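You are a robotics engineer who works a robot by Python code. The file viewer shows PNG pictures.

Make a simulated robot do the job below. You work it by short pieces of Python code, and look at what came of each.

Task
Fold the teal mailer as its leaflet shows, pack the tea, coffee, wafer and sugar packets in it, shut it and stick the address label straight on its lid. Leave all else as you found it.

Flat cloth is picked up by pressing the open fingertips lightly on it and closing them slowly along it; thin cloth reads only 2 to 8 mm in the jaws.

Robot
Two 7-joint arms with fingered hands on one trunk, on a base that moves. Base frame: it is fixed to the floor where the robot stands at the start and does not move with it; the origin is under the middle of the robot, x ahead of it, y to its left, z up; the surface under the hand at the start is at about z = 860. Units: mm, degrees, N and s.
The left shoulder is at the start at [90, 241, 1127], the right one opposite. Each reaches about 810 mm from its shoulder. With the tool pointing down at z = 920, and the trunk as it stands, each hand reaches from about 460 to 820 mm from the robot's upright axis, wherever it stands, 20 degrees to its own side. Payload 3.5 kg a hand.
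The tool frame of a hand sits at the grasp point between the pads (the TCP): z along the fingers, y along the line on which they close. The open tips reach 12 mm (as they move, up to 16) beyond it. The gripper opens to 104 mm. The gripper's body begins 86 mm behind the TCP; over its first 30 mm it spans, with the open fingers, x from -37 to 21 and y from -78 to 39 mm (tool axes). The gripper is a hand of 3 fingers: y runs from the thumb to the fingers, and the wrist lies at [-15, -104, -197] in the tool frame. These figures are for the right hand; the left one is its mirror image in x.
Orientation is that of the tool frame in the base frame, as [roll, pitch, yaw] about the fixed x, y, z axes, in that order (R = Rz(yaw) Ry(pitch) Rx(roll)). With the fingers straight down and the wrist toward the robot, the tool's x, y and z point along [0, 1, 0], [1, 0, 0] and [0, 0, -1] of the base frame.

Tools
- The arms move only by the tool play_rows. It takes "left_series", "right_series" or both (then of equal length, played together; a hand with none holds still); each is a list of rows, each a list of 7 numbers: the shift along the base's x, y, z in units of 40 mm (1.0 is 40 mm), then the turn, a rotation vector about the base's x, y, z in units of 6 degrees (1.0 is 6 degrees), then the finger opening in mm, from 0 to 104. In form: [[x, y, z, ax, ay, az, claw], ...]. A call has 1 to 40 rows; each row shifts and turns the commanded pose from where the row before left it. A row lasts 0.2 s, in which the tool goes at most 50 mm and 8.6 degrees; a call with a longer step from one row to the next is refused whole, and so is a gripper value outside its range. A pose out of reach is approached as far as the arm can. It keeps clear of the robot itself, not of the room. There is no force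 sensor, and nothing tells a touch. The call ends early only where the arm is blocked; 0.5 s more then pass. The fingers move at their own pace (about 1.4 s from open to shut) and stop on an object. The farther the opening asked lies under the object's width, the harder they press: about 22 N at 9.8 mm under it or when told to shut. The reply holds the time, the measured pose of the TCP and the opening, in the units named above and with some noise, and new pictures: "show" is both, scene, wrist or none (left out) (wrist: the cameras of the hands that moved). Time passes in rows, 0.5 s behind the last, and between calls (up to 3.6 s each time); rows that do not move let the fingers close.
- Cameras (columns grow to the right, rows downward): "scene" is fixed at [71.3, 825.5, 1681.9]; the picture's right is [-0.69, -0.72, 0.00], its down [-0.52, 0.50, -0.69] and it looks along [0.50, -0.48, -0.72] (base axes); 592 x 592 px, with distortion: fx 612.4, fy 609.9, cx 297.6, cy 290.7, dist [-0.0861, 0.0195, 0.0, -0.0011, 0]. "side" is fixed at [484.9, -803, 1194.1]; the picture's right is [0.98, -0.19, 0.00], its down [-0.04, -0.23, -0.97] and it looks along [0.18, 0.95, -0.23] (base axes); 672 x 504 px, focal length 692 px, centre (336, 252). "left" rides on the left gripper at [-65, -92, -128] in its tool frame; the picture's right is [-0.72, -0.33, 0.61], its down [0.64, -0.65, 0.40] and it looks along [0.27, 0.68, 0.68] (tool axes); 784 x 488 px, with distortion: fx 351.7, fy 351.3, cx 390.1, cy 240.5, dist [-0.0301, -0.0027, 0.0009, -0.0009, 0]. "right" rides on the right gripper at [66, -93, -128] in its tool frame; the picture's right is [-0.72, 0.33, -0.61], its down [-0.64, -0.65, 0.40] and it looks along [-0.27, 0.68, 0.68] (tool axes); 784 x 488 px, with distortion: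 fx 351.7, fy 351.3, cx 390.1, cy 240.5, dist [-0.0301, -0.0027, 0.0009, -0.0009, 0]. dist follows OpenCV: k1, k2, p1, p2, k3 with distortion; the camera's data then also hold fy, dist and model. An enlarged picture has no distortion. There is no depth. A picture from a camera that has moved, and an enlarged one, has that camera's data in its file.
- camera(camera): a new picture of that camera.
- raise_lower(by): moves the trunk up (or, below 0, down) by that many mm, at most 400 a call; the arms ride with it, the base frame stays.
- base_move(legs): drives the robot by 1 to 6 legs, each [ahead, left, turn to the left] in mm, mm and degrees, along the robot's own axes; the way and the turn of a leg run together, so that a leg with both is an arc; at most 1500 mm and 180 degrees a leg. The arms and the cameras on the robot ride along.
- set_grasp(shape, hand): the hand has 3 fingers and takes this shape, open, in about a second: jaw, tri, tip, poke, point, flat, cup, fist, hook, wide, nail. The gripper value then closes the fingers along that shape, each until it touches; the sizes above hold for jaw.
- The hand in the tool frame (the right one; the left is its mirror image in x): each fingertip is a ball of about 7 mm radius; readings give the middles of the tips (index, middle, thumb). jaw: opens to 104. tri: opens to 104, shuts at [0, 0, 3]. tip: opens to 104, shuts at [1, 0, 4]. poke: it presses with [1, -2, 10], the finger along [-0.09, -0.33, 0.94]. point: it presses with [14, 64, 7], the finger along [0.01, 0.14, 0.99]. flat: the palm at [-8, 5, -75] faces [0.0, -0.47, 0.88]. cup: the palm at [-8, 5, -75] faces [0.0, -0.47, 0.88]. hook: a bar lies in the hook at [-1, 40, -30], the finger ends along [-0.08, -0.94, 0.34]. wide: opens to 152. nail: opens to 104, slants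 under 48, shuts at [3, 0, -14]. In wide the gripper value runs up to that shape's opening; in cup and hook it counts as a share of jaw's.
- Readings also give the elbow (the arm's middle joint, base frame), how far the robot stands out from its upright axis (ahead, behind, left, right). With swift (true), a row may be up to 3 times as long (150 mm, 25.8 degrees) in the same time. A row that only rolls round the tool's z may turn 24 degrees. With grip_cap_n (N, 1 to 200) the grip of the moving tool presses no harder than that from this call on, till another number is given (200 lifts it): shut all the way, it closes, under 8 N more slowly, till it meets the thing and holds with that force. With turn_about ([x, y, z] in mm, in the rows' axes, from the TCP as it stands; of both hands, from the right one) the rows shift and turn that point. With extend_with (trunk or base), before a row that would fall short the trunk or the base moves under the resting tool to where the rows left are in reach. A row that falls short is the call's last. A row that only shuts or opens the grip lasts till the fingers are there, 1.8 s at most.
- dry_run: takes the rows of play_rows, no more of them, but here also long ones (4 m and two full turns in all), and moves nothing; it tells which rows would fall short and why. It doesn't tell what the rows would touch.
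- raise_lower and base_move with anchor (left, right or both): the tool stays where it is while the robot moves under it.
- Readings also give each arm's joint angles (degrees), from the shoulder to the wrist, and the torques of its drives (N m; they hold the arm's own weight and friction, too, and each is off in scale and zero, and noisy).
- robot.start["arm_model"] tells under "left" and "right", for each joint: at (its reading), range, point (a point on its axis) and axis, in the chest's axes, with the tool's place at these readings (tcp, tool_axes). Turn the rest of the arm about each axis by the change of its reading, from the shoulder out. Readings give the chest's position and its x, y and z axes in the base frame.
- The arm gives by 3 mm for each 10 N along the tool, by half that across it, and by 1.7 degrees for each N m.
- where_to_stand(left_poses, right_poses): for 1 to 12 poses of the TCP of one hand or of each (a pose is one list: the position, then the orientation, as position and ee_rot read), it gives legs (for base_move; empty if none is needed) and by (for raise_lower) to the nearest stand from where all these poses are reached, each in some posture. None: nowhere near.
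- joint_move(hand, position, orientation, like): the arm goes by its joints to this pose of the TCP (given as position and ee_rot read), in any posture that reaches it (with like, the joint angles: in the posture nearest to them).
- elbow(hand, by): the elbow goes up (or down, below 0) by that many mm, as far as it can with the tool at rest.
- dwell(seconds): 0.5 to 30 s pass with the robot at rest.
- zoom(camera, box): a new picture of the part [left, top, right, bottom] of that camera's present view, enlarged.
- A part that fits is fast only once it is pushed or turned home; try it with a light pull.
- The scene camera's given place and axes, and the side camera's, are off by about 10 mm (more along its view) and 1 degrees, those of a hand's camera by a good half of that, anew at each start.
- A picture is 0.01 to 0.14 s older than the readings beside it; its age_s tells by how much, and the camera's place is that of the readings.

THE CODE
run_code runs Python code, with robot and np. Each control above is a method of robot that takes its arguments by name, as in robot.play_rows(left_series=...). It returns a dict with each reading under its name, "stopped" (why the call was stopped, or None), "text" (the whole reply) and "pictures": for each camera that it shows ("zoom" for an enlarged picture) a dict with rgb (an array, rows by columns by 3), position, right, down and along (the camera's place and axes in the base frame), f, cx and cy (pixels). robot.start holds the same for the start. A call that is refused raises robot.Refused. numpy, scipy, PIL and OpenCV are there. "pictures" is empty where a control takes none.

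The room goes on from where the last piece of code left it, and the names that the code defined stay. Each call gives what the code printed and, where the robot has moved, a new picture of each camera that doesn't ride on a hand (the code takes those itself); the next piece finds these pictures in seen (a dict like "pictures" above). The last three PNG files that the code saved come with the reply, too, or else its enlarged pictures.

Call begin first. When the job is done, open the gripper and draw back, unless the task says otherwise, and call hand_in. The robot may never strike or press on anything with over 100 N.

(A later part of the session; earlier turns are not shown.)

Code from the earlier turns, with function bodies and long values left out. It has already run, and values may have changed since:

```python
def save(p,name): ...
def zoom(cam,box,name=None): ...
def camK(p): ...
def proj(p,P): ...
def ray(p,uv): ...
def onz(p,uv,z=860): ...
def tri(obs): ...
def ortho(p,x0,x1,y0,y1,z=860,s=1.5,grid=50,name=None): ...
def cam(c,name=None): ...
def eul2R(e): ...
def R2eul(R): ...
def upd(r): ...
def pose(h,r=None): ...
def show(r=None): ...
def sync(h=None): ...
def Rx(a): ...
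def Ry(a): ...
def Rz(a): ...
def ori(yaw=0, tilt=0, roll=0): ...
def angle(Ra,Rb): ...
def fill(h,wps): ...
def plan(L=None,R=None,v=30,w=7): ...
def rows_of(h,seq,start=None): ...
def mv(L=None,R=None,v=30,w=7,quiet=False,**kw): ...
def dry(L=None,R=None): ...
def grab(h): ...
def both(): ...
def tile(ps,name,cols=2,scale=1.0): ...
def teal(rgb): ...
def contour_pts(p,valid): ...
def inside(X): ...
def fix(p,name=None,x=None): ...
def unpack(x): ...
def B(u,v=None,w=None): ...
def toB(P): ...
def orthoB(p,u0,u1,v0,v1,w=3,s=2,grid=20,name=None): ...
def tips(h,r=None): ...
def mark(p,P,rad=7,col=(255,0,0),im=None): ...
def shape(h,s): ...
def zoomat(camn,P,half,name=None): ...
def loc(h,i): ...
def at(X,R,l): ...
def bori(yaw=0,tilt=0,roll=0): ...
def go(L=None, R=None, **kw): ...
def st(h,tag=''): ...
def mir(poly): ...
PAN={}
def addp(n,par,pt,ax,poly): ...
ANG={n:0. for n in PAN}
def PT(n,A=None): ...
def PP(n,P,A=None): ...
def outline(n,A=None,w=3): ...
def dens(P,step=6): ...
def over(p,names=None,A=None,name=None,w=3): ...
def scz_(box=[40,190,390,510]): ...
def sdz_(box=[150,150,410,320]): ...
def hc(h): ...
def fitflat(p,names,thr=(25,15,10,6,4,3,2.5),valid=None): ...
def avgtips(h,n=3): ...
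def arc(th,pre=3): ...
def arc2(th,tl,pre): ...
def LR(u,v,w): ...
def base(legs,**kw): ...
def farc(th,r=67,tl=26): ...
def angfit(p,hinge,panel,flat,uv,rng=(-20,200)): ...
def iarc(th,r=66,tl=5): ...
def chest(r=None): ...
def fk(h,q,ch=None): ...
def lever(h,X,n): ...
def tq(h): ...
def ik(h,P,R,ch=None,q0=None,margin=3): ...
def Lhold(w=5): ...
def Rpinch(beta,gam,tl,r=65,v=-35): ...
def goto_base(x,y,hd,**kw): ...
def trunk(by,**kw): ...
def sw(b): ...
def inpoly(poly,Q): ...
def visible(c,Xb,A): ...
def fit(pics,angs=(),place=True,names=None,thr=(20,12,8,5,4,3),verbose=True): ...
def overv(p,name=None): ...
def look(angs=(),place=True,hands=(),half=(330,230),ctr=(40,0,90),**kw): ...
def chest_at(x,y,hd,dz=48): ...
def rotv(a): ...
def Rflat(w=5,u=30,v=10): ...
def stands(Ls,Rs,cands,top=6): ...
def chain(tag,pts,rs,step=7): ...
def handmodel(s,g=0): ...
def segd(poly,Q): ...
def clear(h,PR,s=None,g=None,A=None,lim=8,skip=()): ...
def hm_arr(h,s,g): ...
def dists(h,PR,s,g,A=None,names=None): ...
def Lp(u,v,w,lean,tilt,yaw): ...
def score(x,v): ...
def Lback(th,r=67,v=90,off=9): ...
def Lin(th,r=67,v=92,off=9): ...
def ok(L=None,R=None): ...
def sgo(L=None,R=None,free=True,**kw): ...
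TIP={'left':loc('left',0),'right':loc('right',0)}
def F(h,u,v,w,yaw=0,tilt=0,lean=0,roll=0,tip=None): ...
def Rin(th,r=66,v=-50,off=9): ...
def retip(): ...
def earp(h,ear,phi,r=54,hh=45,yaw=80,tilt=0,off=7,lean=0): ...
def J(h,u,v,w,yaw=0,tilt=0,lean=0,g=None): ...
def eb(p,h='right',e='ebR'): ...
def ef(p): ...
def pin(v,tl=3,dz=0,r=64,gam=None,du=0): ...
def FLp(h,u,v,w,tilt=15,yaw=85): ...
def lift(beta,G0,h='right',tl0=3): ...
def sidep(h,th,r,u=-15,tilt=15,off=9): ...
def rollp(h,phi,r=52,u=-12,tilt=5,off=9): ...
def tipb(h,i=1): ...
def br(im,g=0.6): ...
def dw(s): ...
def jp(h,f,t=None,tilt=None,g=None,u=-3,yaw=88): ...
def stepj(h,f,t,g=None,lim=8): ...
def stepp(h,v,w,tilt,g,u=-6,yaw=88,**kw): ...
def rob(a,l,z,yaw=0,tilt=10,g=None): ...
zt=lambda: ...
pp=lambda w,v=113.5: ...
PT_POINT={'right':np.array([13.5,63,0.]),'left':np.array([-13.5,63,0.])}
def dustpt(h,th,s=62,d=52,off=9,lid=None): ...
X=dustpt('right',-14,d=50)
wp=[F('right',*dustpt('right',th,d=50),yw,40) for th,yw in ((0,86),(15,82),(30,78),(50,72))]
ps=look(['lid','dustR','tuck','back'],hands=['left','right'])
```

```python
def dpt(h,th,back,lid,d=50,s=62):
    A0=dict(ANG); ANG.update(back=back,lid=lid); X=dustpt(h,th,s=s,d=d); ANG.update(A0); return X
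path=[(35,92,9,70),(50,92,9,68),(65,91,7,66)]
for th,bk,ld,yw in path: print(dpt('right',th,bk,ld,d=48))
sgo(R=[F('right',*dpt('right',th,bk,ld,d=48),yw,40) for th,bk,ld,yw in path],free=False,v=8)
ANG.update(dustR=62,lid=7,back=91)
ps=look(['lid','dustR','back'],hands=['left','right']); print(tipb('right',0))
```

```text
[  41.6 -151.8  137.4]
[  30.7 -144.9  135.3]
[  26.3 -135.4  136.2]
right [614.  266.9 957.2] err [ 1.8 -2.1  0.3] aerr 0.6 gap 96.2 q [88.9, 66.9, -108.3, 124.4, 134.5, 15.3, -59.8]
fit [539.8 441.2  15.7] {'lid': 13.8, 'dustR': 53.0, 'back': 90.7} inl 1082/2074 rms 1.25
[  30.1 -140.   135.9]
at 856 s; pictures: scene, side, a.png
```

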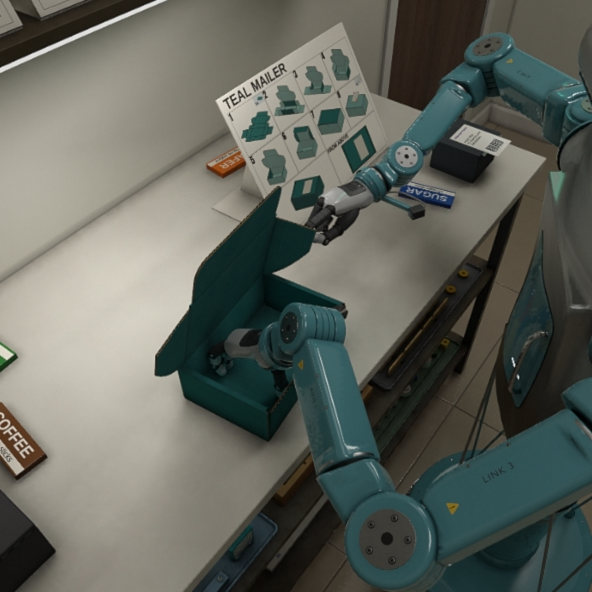

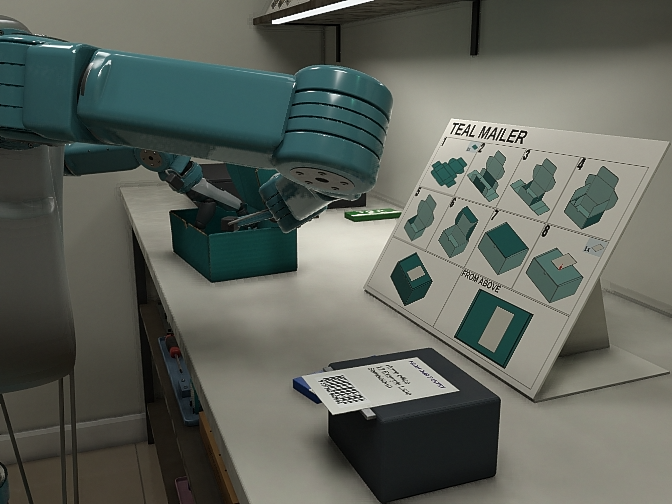

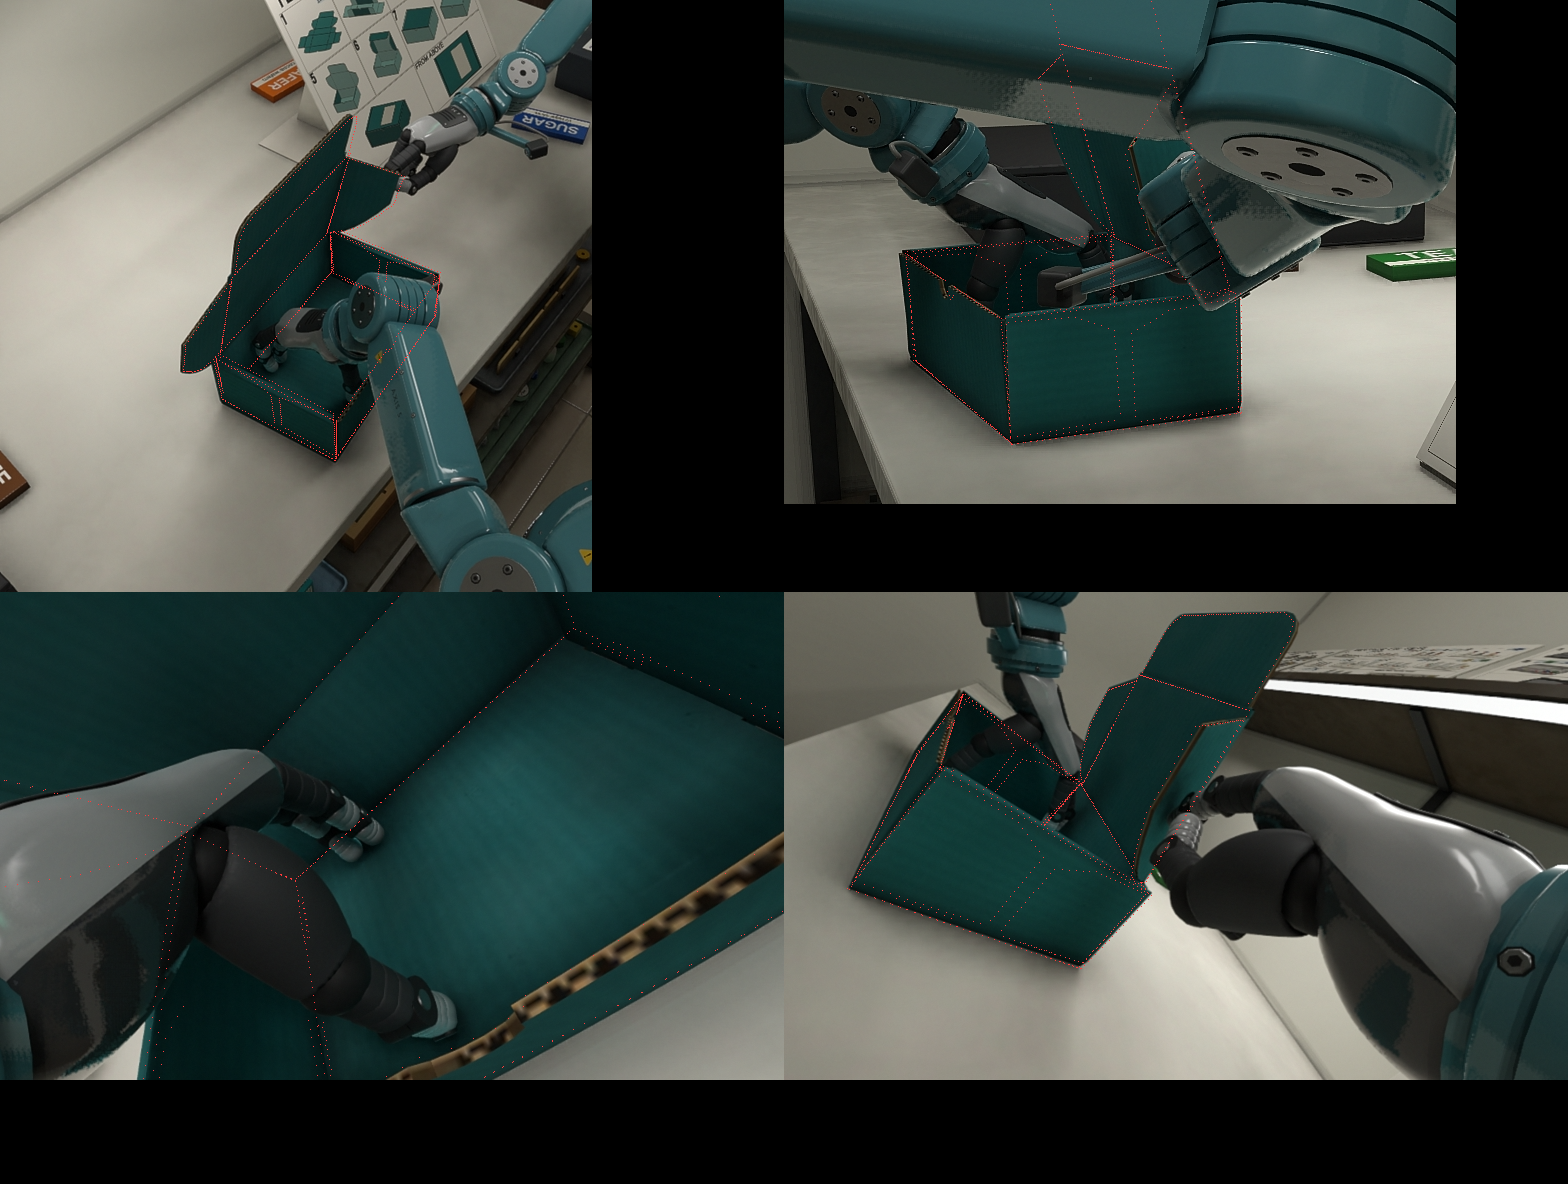

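```python
path=[(68,90,10,64),(82,89,6,62),(92,88,4,62),(100,87,3,62)]
sgo(R=[F('right',*dpt('right',th,bk,ld,d=45),yw,40) for th,bk,ld,yw in path],free=False,v=6)
ANG.update(dustR=94,lid=5,back=88)
ps=look(['lid','dustR','back'],hands=['left','right']); print(tipb('right',0))
```

```text
right [606.2 293.6 962. ] err [ 1.4 -2.4 -1. ] aerr 0.2 gap 0.0 q [95.4, 59.8, -115.2, 126.4, 147.9, 27.3, -68.5]
fit [538.  443.1  16.6] {'lid': 4.4, 'dustR': 100.2, 'back': 88.3} inl 998/2147 rms 1.20
[  32.4 -114.7  141. ]
at 858 s; pictures: scene, side, a.png
```

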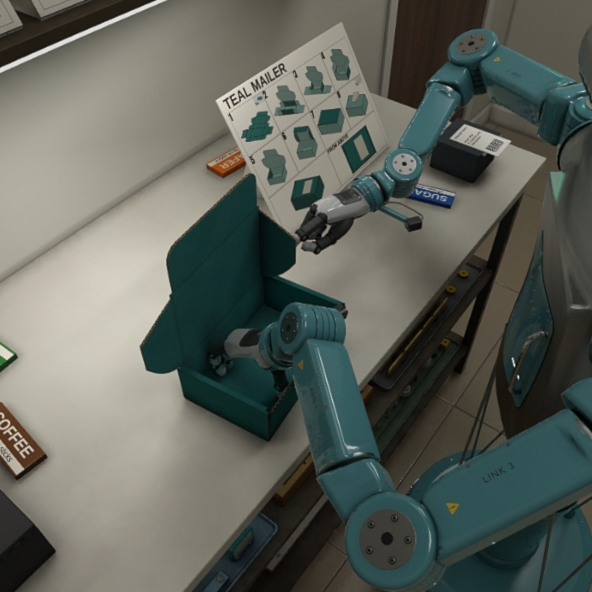

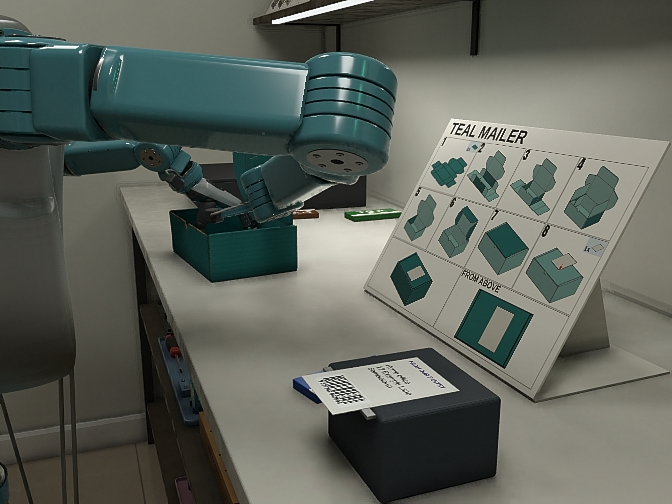

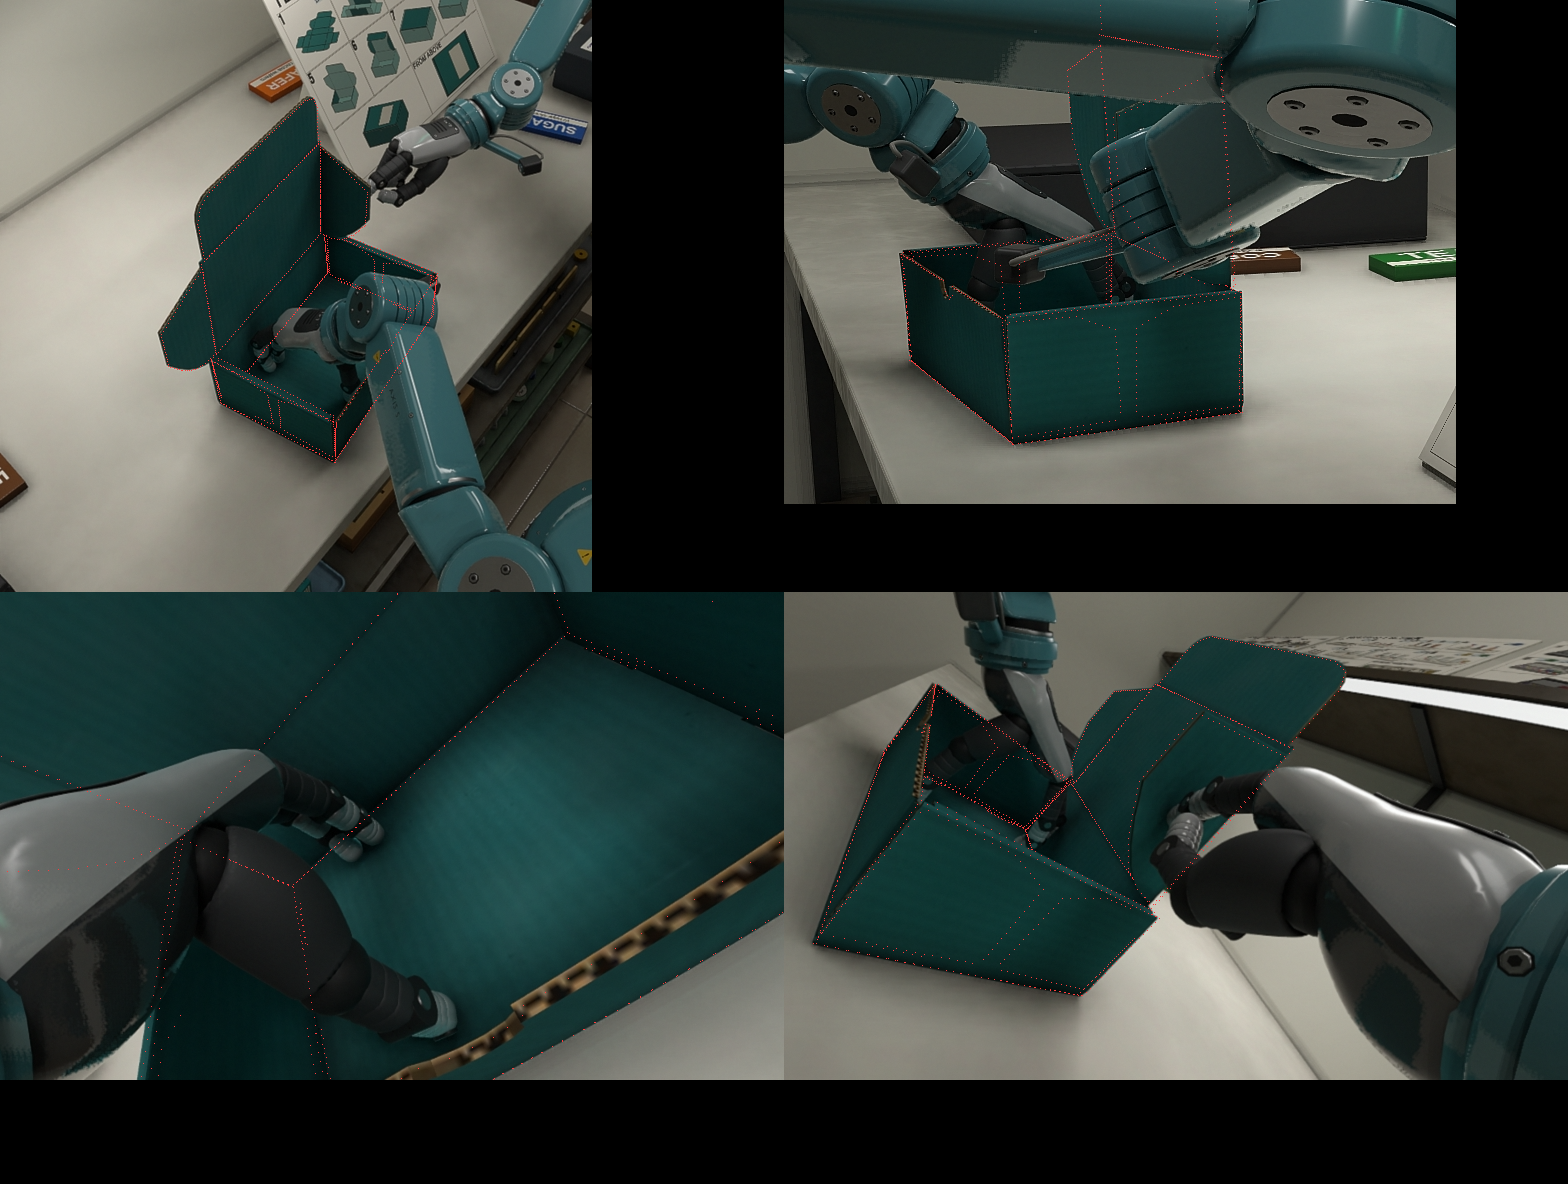

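```python
X=tipb('right',0)
sgo(R=[F('right',X[0]+3,-135,X[2],62,40),F('right',X[0],-175,X[2]+10,60,38),F('right',-10,-200,200,50,30)],free=False,v=15)
ANG.update(dustR=72,lid=3,back=87)
ps=look(['lid','dustR','back','tuck'],hands=['left','right'])
```

```text
DRY: right hand would fall short: row 3 (row 3: joint 3, 4, 5 at its end (1 is at the shoulder); short by 43.0 mm and 7.0 degrees; the last pose is in reach with the trunk moved by 100.0 mm; with extend_with the robot looks for a place from which the rows are in reach)
right 
Traceback (most recent call last):
  File "code140", line 2, in <module>
    sgo(R=[F('right',X[0]+3,-135,X[2],62,40),F('right',X[0],-175,X[2]+10,60,38),F('right',-10,-200,200,50,30)],free=False,v=15)
    ~~~^^^^^^^^^^^^^^^^^^^^^^^^^^^^^^^^^^^^^^^^^^^^^^^^^^^^^^^^^^^^^^^^^^^^^^^^^^^^^^^^^^^^^^^^^^^^^^^^^^^^^^^^^^^^^^^^^^^^^^^^
  File "code68", line 10, in sgo
    if not ok(L,R): raise RuntimeError('not in reach')
                    ^^^^^^^^^^^^^^^^^^^^^^^^^^^^^^^^^^
RuntimeError: not in reach
at 858 s; pictures: scene, side
```

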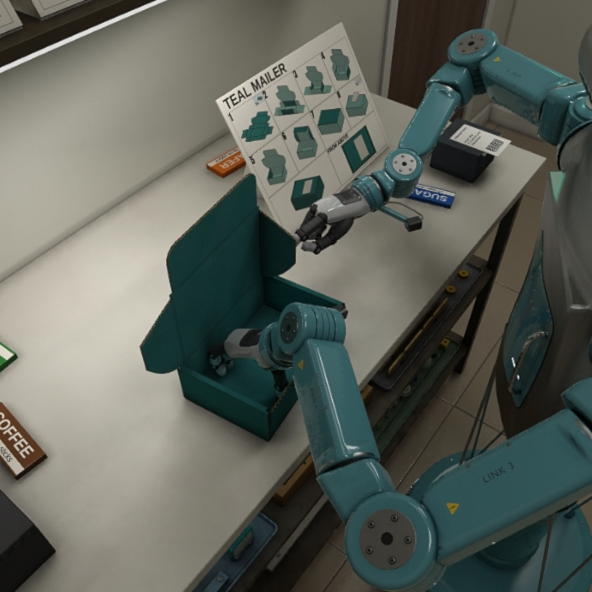

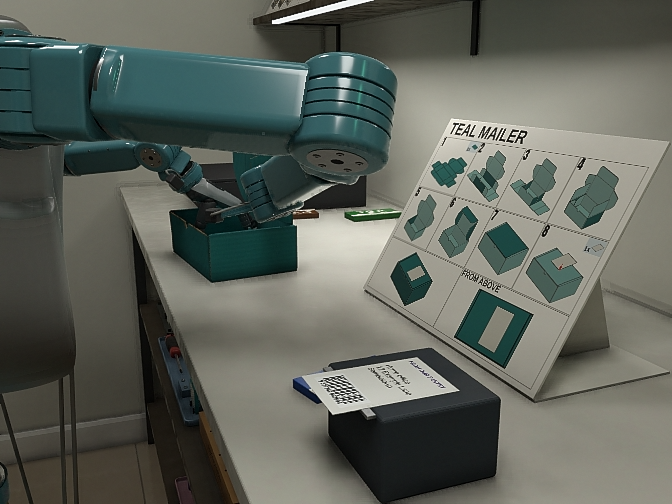

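```python
sgo(R=[F('right',X[0]+3,-135,X[2],64,38),F('right',X[0]+5,-175,X[2]+10,70,30),F('right',45,-200,190,70,15)],free=False,v=15)
ANG.update(dustR=72,lid=3,back=87)
ps=look(['lid','dustR','back','tuck'],hands=['left','right'])
```

```text
right [ 650.1  199.9 1033.1] err [ 1.3 -2.1 -2.1] aerr 0.2 gap 95.9 q [145.3, 64.8, -141.9, 120.1, 116.5, -22.9, -17.5]
fit [539.  444.   16.1] {'lid': 1.1, 'dustR': 57.5, 'back': 90.8, 'tuck': -1.3} inl 1087/2178 rms 1.29
at 862 s; pictures: scene, side, a.png
```

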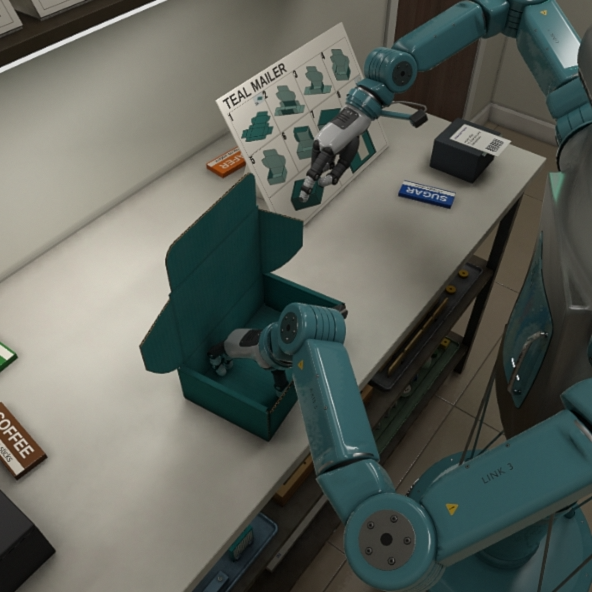

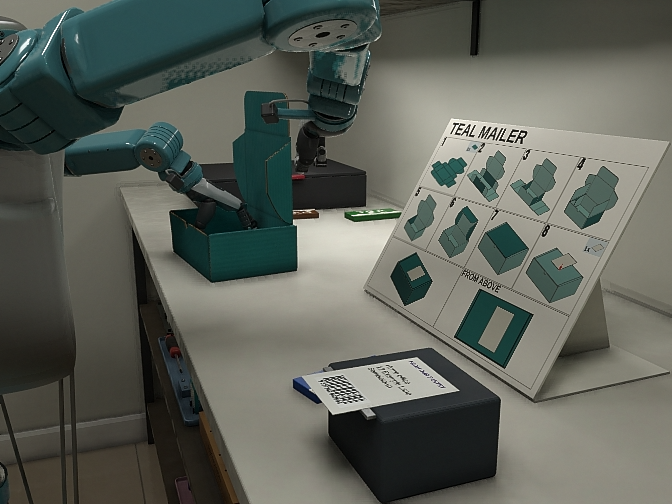

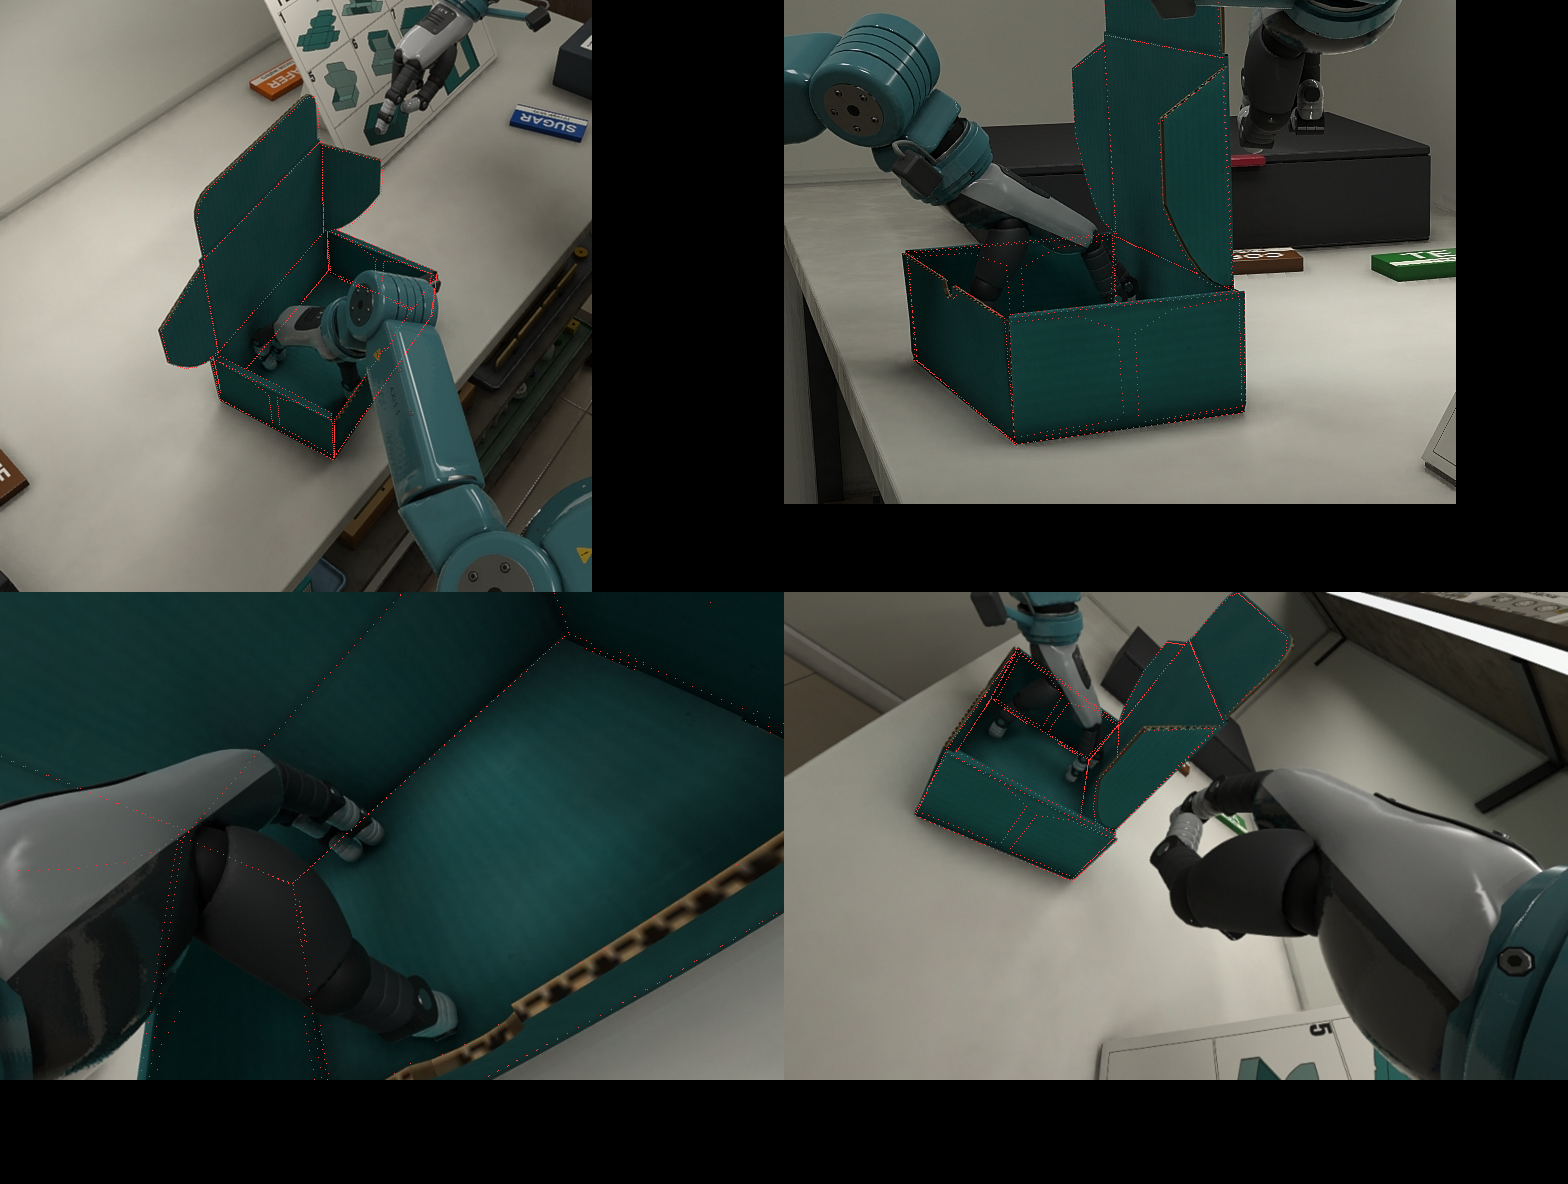

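```python
ANG.update(back=89.5,lid=2.4,tuck=0)
def tuckp(h,lam,th,tilt,v,d=56,g=None,loc_=(0,-0.5,3),dn=0):
    A=dict(ANG); A['lid']=lam+90-ANG['back']; A['tuck']=th
    X=PP('tuck',[304.5+d,v,1.5+dn],A); R_=bori(0,tilt)
    return (at(B(X),R_,list(loc_)),R_,g),A
shape('right','jaw')
hold=J('left',0,52,5,-40,0,g=88); print(clear('left',hold[:2],g=88,lim=12))
tp=[(2,0,15),(8,8,32),(8,25,46),(6,45,62),(4,70,74),(2,100,82)]
for lam,th,tl in tp:
    p,A=tuckp('right',lam,th,tl,-62); print(np.round(toB(p[0])),clear('right',p[:2],s='jaw',g=2,A=A,lim=12))
pre=[(B(20,-190,330),bori(30,15),40),(B(72,-62,345),bori(0,15),40)]
print(ok(None,pre+[tuckp('right',*a,-62,g=2)[0] for a in tp])); print(ok([J('left',0,45,30,0,0,g=88),J('left',0,52,30,-40,0,g=88),hold],None))
```

```text
Itip-base:-8 Ttip-base:-8 Mtip-base:-8 Itip-table:-6 Mtip-table:-6 Ttip-table:-5 mid-base:-1 idx-base:0 thumb-base:1 mid-table:2 idx-table:3 thumb-table:4 mid-back:12
[ 70. -62. 288.] idx-tuck:-4 Ttip-tuck:-2 Mtip-tuck:-2 Itip-tuck:-1 mid-tuck:3 thumb-tuck:6
[ 40. -62. 285.] idx-tuck:-5 Ttip-tuck:-2 Mtip-tuck:-2 Itip-tuck:-1 mid-tuck:2 thumb-tuck:6
[ 24. -62. 277.] idx-tuck:-4 Ttip-tuck:-2 Mtip-tuck:-2 Itip-tuck:-1 mid-tuck:3 thumb-tuck:6
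[ 16. -62. 266.] idx-tuck:-3 Ttip-tuck:-2 Mtip-tuck:-2 Itip-tuck:-1 mid-tuck:3 thumb-tuck:5
[ 10. -62. 246.] Ttip-tuck:-2 Mtip-tuck:-2 Itip-tuck:-1 idx-tuck:0 thumb-tuck:4 mid-tuck:4
[ 14. -62. 219.] Itip-tuck:-2 Ttip-tuck:-2 Mtip-tuck:-2 thumb-tuck:0 idx-tuck:2 mid-tuck:5
DRY: right hand would fall short: row 7, 8 (row 7: joint 2, 6 at its end (1 is at the shoulder); short by 10.0 mm and 5.0 degrees; another posture of the arm reaches the last pose; with extend_with the robot looks for a place from which the rows are in reach)
right 
False
True
at 864 s; pictures: scene, side
```

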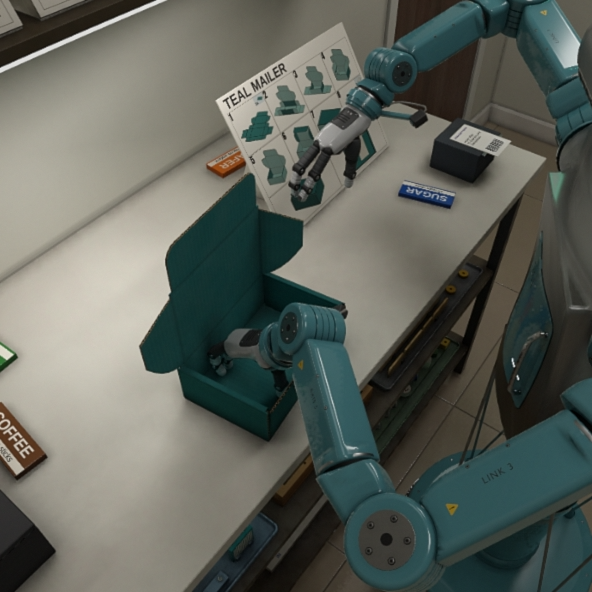

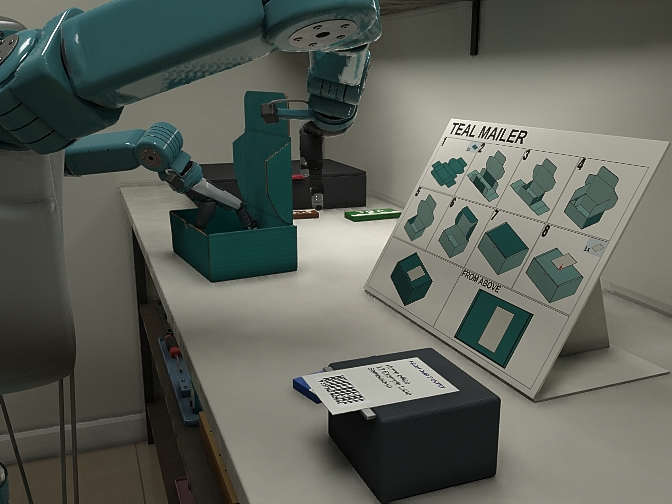

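```python
holdR=J('right',0,-52,5,45,0,g=88); print(clear('right',holdR[:2],s='jaw',g=88,lim=15,skip=('base',)))
tp=[(2,0,10),(8,8,28),(8,25,43),(6,45,60),(4,70,74),(2,100,82)]
preL=[J('left',0,45,30,0,0,g=88),J('left',-10,48,130,0,0,g=60),(B(-10,55,260),bori(0,15),40),(B(20,55,345),bori(0,15),40),(B(72,55,345),bori(0,10),40)]
print(ok(preL+[tuckp('left',*a,55,g=2)[0] for a in tp],None))
preR=[(B(0,-150,190),bori(55,5),70),J('right',0,-52,130,45,0,g=88),holdR]
print(ok(None,preR))
for p in preR: print(clear('right',p[:2],s='jaw',g=p[2],lim=25))
```

```text
Itip-table:-6 Mtip-table:-6 Ttip-table:-5 mid-table:2 idx-table:3 thumb-table:4 Ttip-inR:14 mid-back:15
True
True
Mtip-dustR:0 mid-dustR:0 idx-dustR:13 Itip-dustR:16 mid-lid:23 mid-tuck:24
mid-lid:12 Mtip-lid:24
Itip-base:-8 Ttip-base:-8 Mtip-base:-8 Itip-table:-6 Mtip-table:-6 Ttip-table:-5 mid-base:-1 idx-base:0 thumb-base:1 mid-table:2 idx-table:3 thumb-table:4 Ttip-inR:14 mid-back:15 thumb-inR:16 thumb-efR:19 Ttip-efR:19 thumb-topR:20 Ttip-sideR:21 palm-topR:21 palm-inR:21 thumb-sideR:22 wrist-topR:24 wrist-inR:24 Mtip-back:25 palm-sideR:25
at 867 s; pictures: scene, side
```

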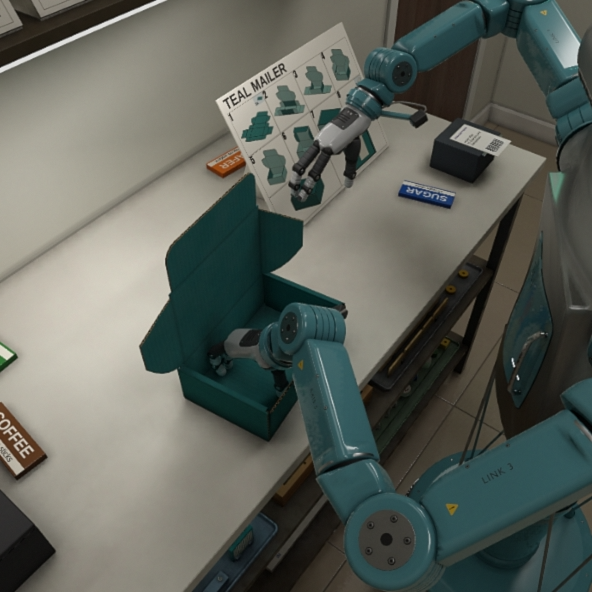

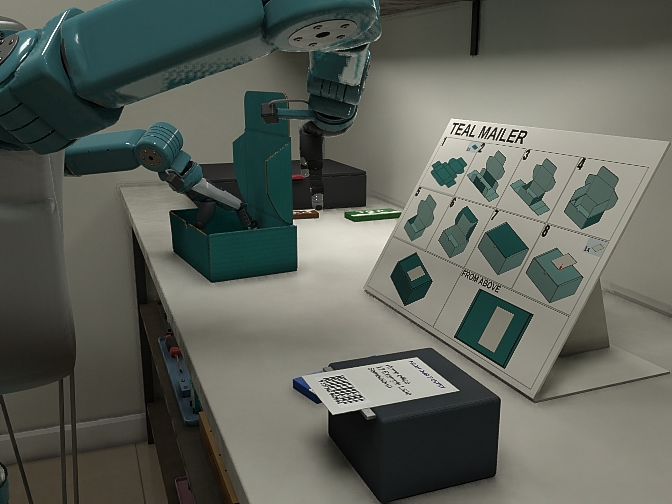

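```python
def pathclear(h,wps,lim=8,skip=(),A=None,s=None):
    sync(h); seq=plan(wps if h=='left' else None, wps if h=='right' else None, v=12,w=5)[h]; worst={}
    for p,R_,g in seq:
        for it in clear(h,(p,R_),g=g,A=A,lim=lim,skip=skip,s=s).split():
            k,v=it.split(':'); k=k.split('-')[1]; worst[k]=min(worst.get(k,99),int(v))
    return worst
preR=[(B(-30,-230,170),bori(65,10),60),(B(-55,-140,160),bori(55,5),60),J('right',-35,-60,130,45,0,g=60),J('right',-5,-52,90,45,0,g=85),J('right',0,-52,25,45,0,g=88)]
print(pathclear('right',preR,lim=15)); print(pathclear('left',preL,lim=15,skip=('base',)))
sgo(L=preL[:4],v=25)
sgo(R=preR,v=25)
mv(R=[J('right',0,-52,12,45,0,g=88),holdR],v=5)
ps=look(['lid','dustR','back','tuck'],hands=['left','right'])
```

```text
{'dustR': 14, 'base': 11, 'table': 14, 'back': 15, 'inR': 15}
{'back': 7, 'table': 11, 'lid': 10}
left [ 540.8  502.7 1198.5] err [-2.2  0.4 -7.5] aerr 1.4 gap 40.2 q [99.7, 30.7, -52.9, 102.8, 60.2, -92.2, 43.1]
right [552.9 393.9 887.5] err [-0.5 -0.1  1.5] aerr 0.2 gap 89.5 q [111.3, 13.5, -122.5, 102.4, 52.7, -45.9, 85.0]
right [553.8 396.1 874.5] err [0.4 2.1 8.5] aerr 0.8 gap 88.2 q [108.5, 13.3, -122.6, 101.5, 48.6, -46.3, 86.8]
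fit [539.5 444.4  16.2] {'lid': 4.6, 'dustR': 56.1, 'back': 88.7, 'tuck': -2.9} inl 866/1778 rms 1.24
at 880 s; pictures: scene, side, a.png
```

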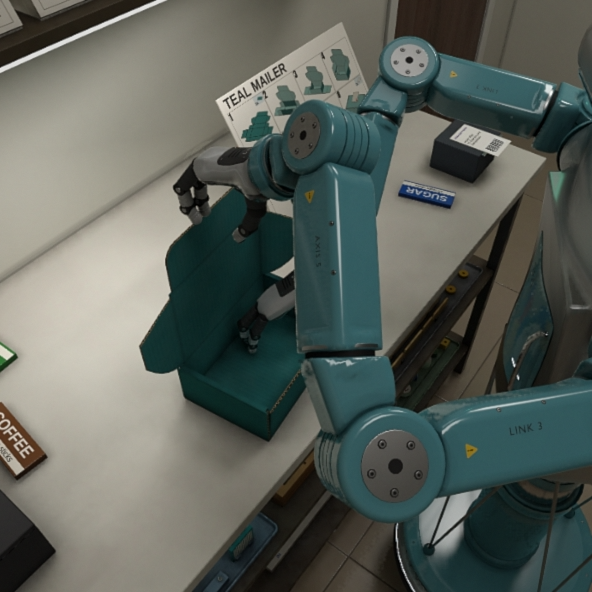

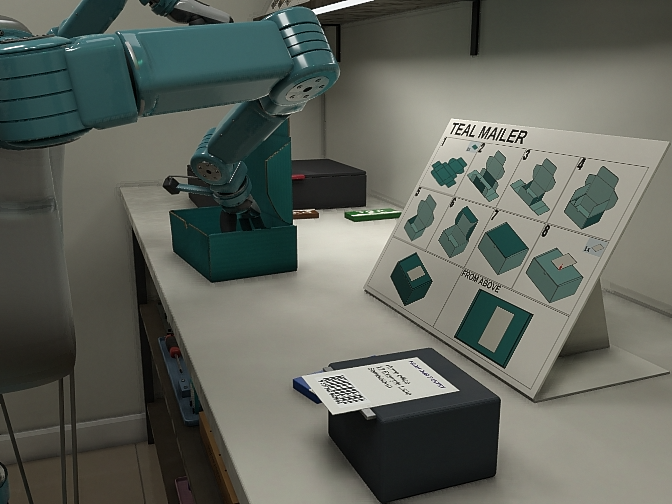

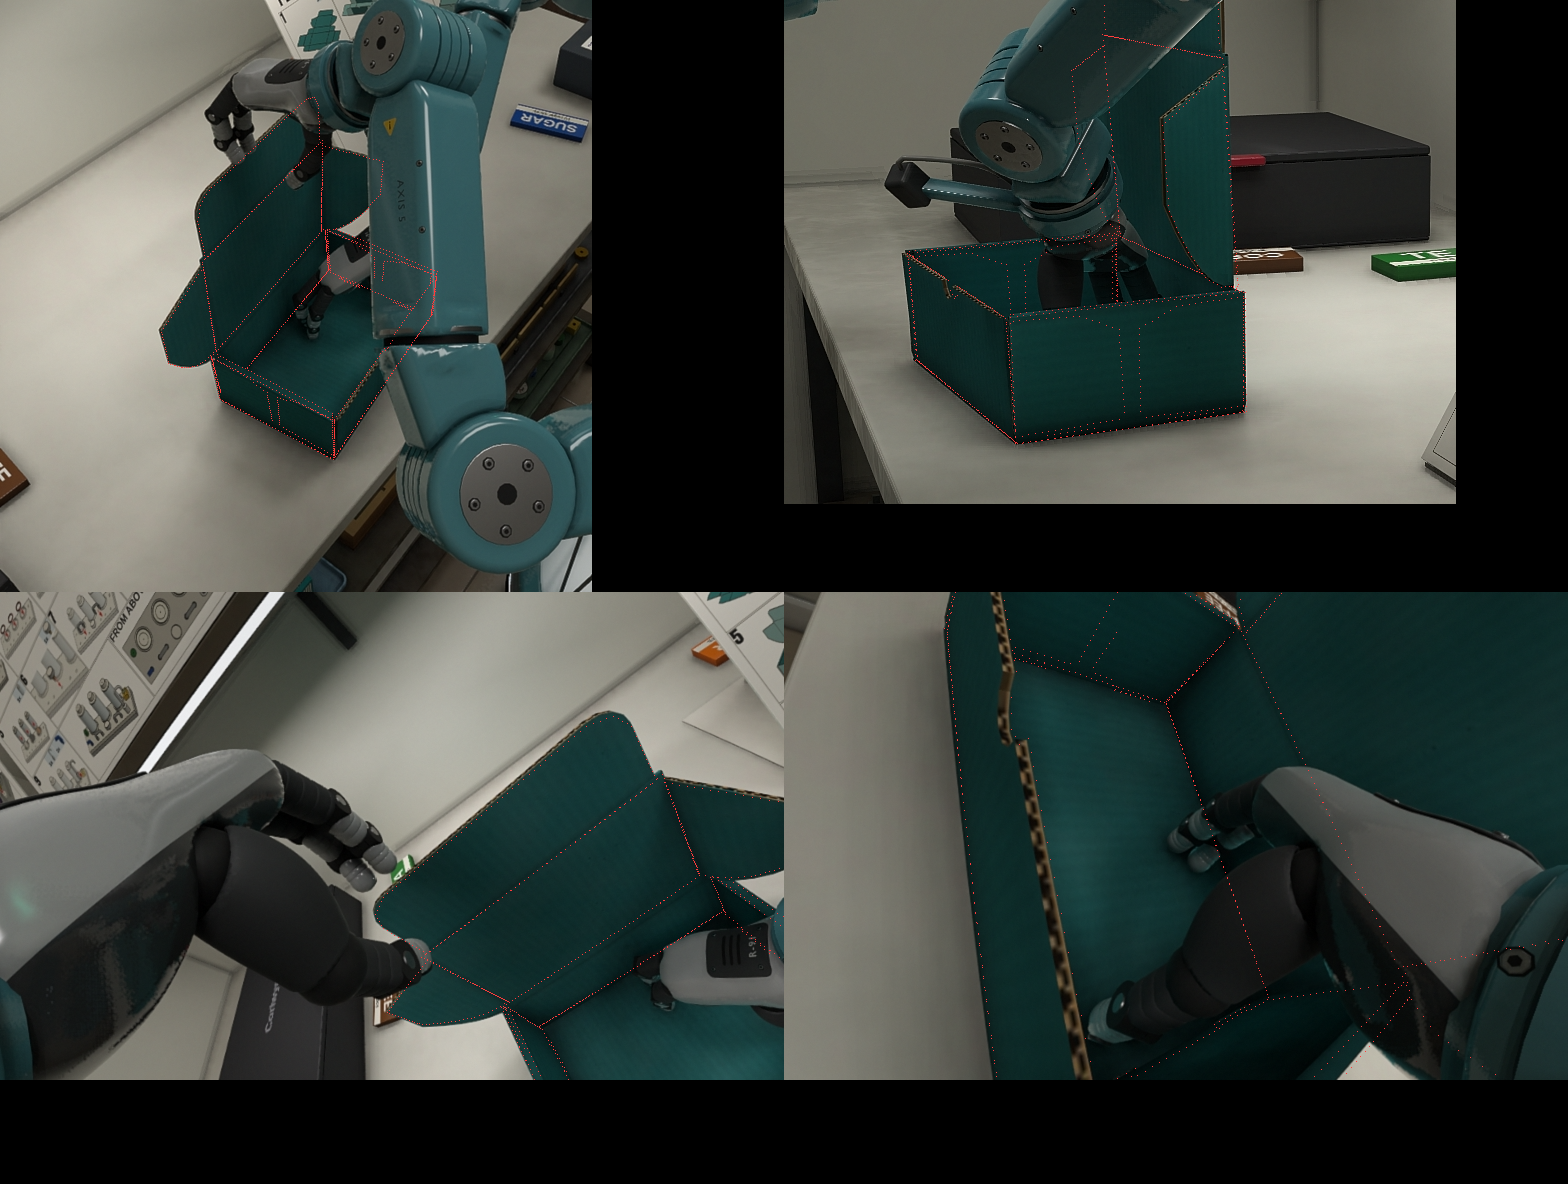

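```python
ANG.update(back=89.3,lid=3.3,tuck=-1)
lam0=ANG['back']+ANG['lid']-90
p,A=tuckp('left',lam0,-1,8,55,g=36)
sgo(L=[(p[0]+[0,0,50],p[1],36)],v=20); sgo(L=[p],v=12)
print([tipb('left',i) for i in range(3)])
mv(L=[(p[0],p[1],0)],grip_cap_n=22); dw(0.5)
sgo(L=[tuckp('left',*a,55,g=0)[0] for a in [(6,3,20),(9,9,30)]],free=False,v=6,w=4)
ANG.update(lid=9,tuck=8)
ps=look(['lid','tuck'],hands=['left','right'],ctr=(50,0,170))
```

```text
left [ 590.8  518.3 1200.6] err [0.1 1.8 1.2] aerr 0.2 gap 36.6 q [103.1, 21.4, -55.5, 81.8, 60.4, -89.9, 33.4]
left [ 592.1  515.8 1145.8] err [ 1.4 -0.7 -3.6] aerr 0.4 gap 36.6 q [97.5, 24.2, -58.3, 88.3, 57.6, -86.5, 36.8]
[array([ 95.8,  48.4, 284.2]), array([ 95.3,  64.8, 283.9]), array([ 44.8,  54.3, 277.9])]
left [ 592.5  516.  1145.4] err [ 1.8 -0.5 -4. ] aerr 0.3 gap 0.0 q [97.4, 24.2, -58.2, 88.3, 57.7, -86.4, 36.8]
left [ 559.9  505.3 1143.3] err [ 1.3 -1.9 -1.5] aerr 0.4 gap 0.0 q [85.5, 37.5, -56.2, 117.5, 38.2, -76.4, 51.3]
fit [540.6 441.7  15.7] {'lid': 13.0, 'tuck': 0.1} inl 689/1587 rms 1.16
at 888 s; pictures: scene, side, a.png
```

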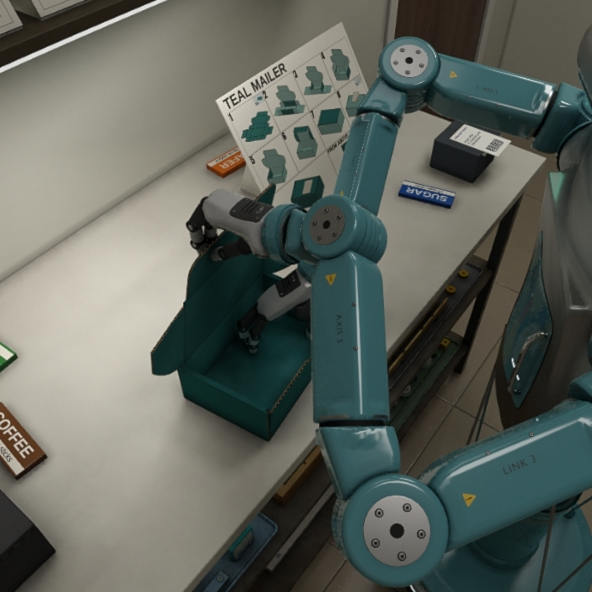

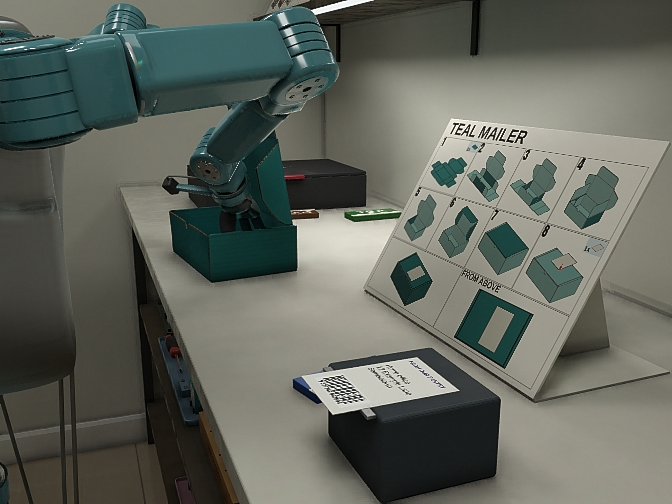

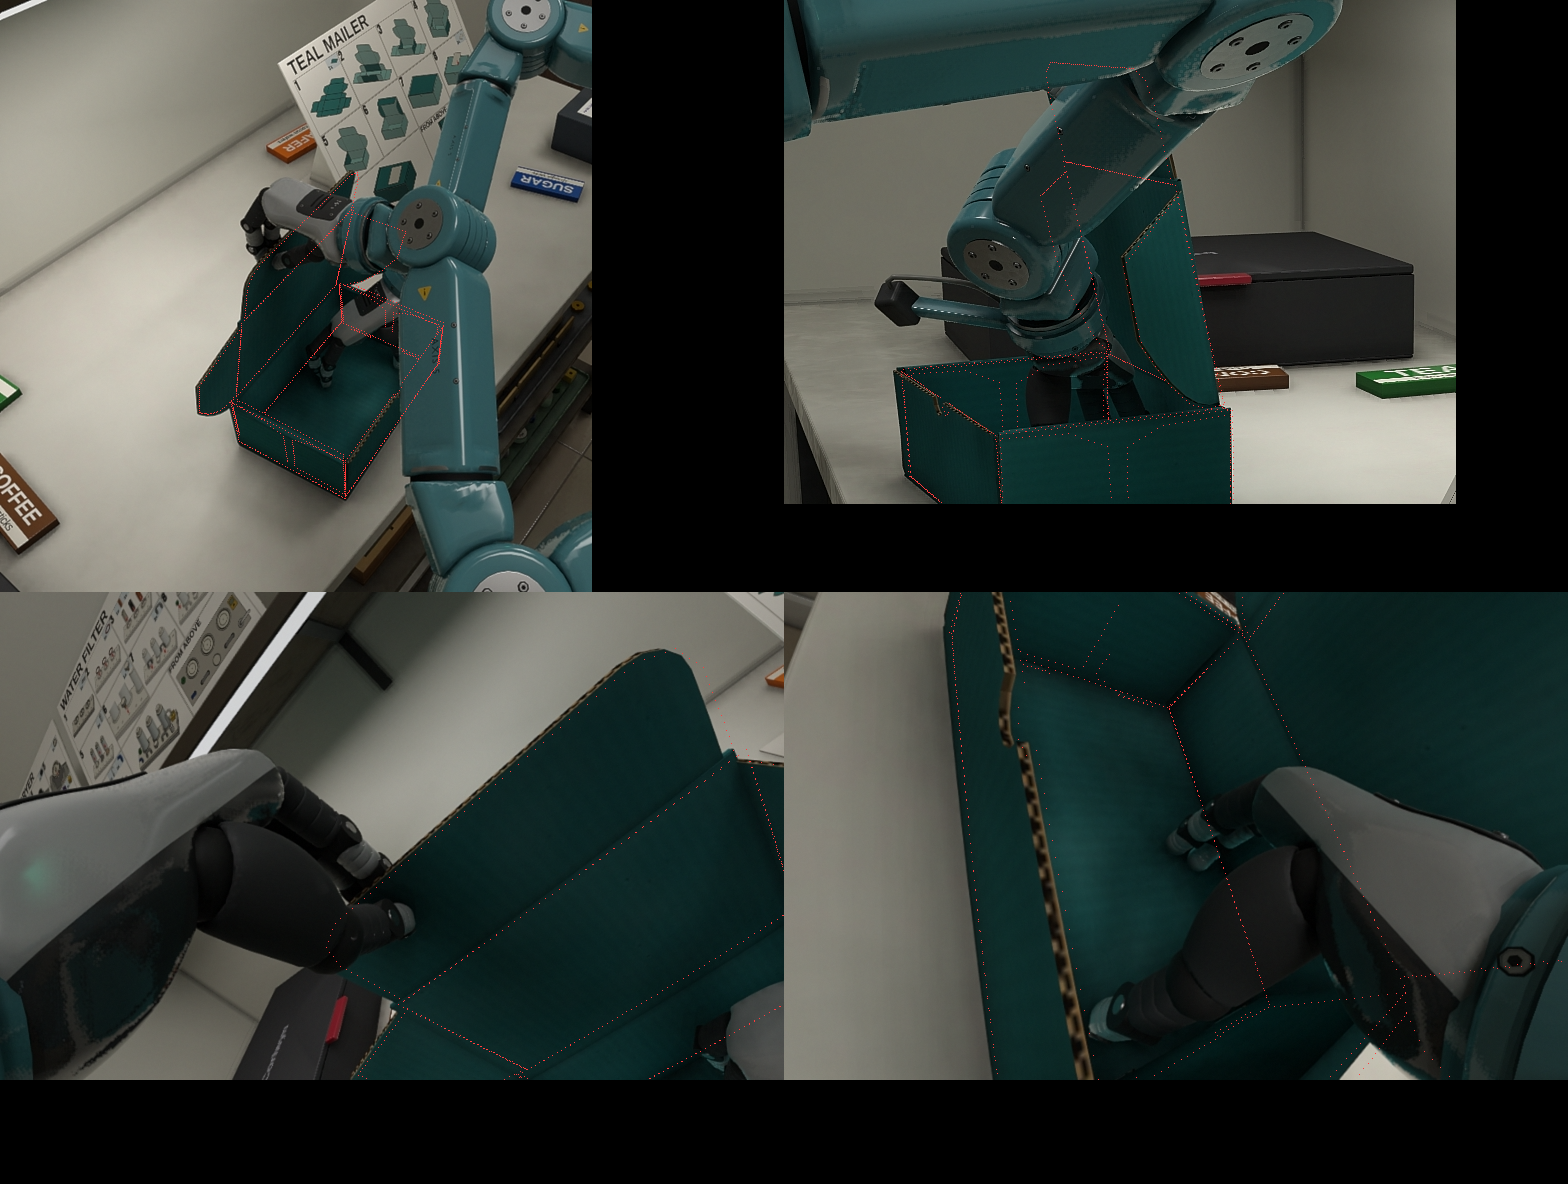

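```python
sgo(L=[tuckp('left',3,0,8,55,g=0,d=54)[0]],free=False,v=8,w=5)
mv(L=[tuckp('left',3,0,6,55,g=22,d=54)[0]]); dw(0.4)
p,A=tuckp('left',3,0,3,55,g=22,d=24); print(clear('left',p[:2],g=22,A=A,lim=12)); print(clear('left',p[:2],g=2,A=A,lim=12))
sgo(L=[p],v=8)
ANG.update(lid=4,tuck=0)
ps=look(['lid','tuck'],hands=['left'],ctr=(50,0,170)); print([tipb('left',i) for i in range(3)])
```

```text
left [ 590.2  511.5 1146.1] err [ 0.  -1.3 -1.2] aerr 0.3 gap 0.0 q [97.7, 24.4, -58.7, 88.8, 58.5, -86.3, 37.2]
left [ 591.9  511.4 1144.9] err [ 1.6 -1.4 -2.4] aerr 0.1 gap 13.4 q [98.2, 23.4, -58.9, 86.6, 59.4, -87.2, 36.1]
Traceback (most recent call last):
  File "code146", line 2, in <module>
    mv(L=[tuckp('left',3,0,6,55,g=22,d=54)[0]]); dw(0.4)
                                                 ~~^^^^^
  File "code102", line 1, in dw
    def dw(s): return upd(robot.dwell(seconds=s))
                          ~~~~~~~~~~~^^^^^^^^^^^
Refused: 0.4 is not a number from 0.5 to 30
at 891 s; pictures: scene, side
```

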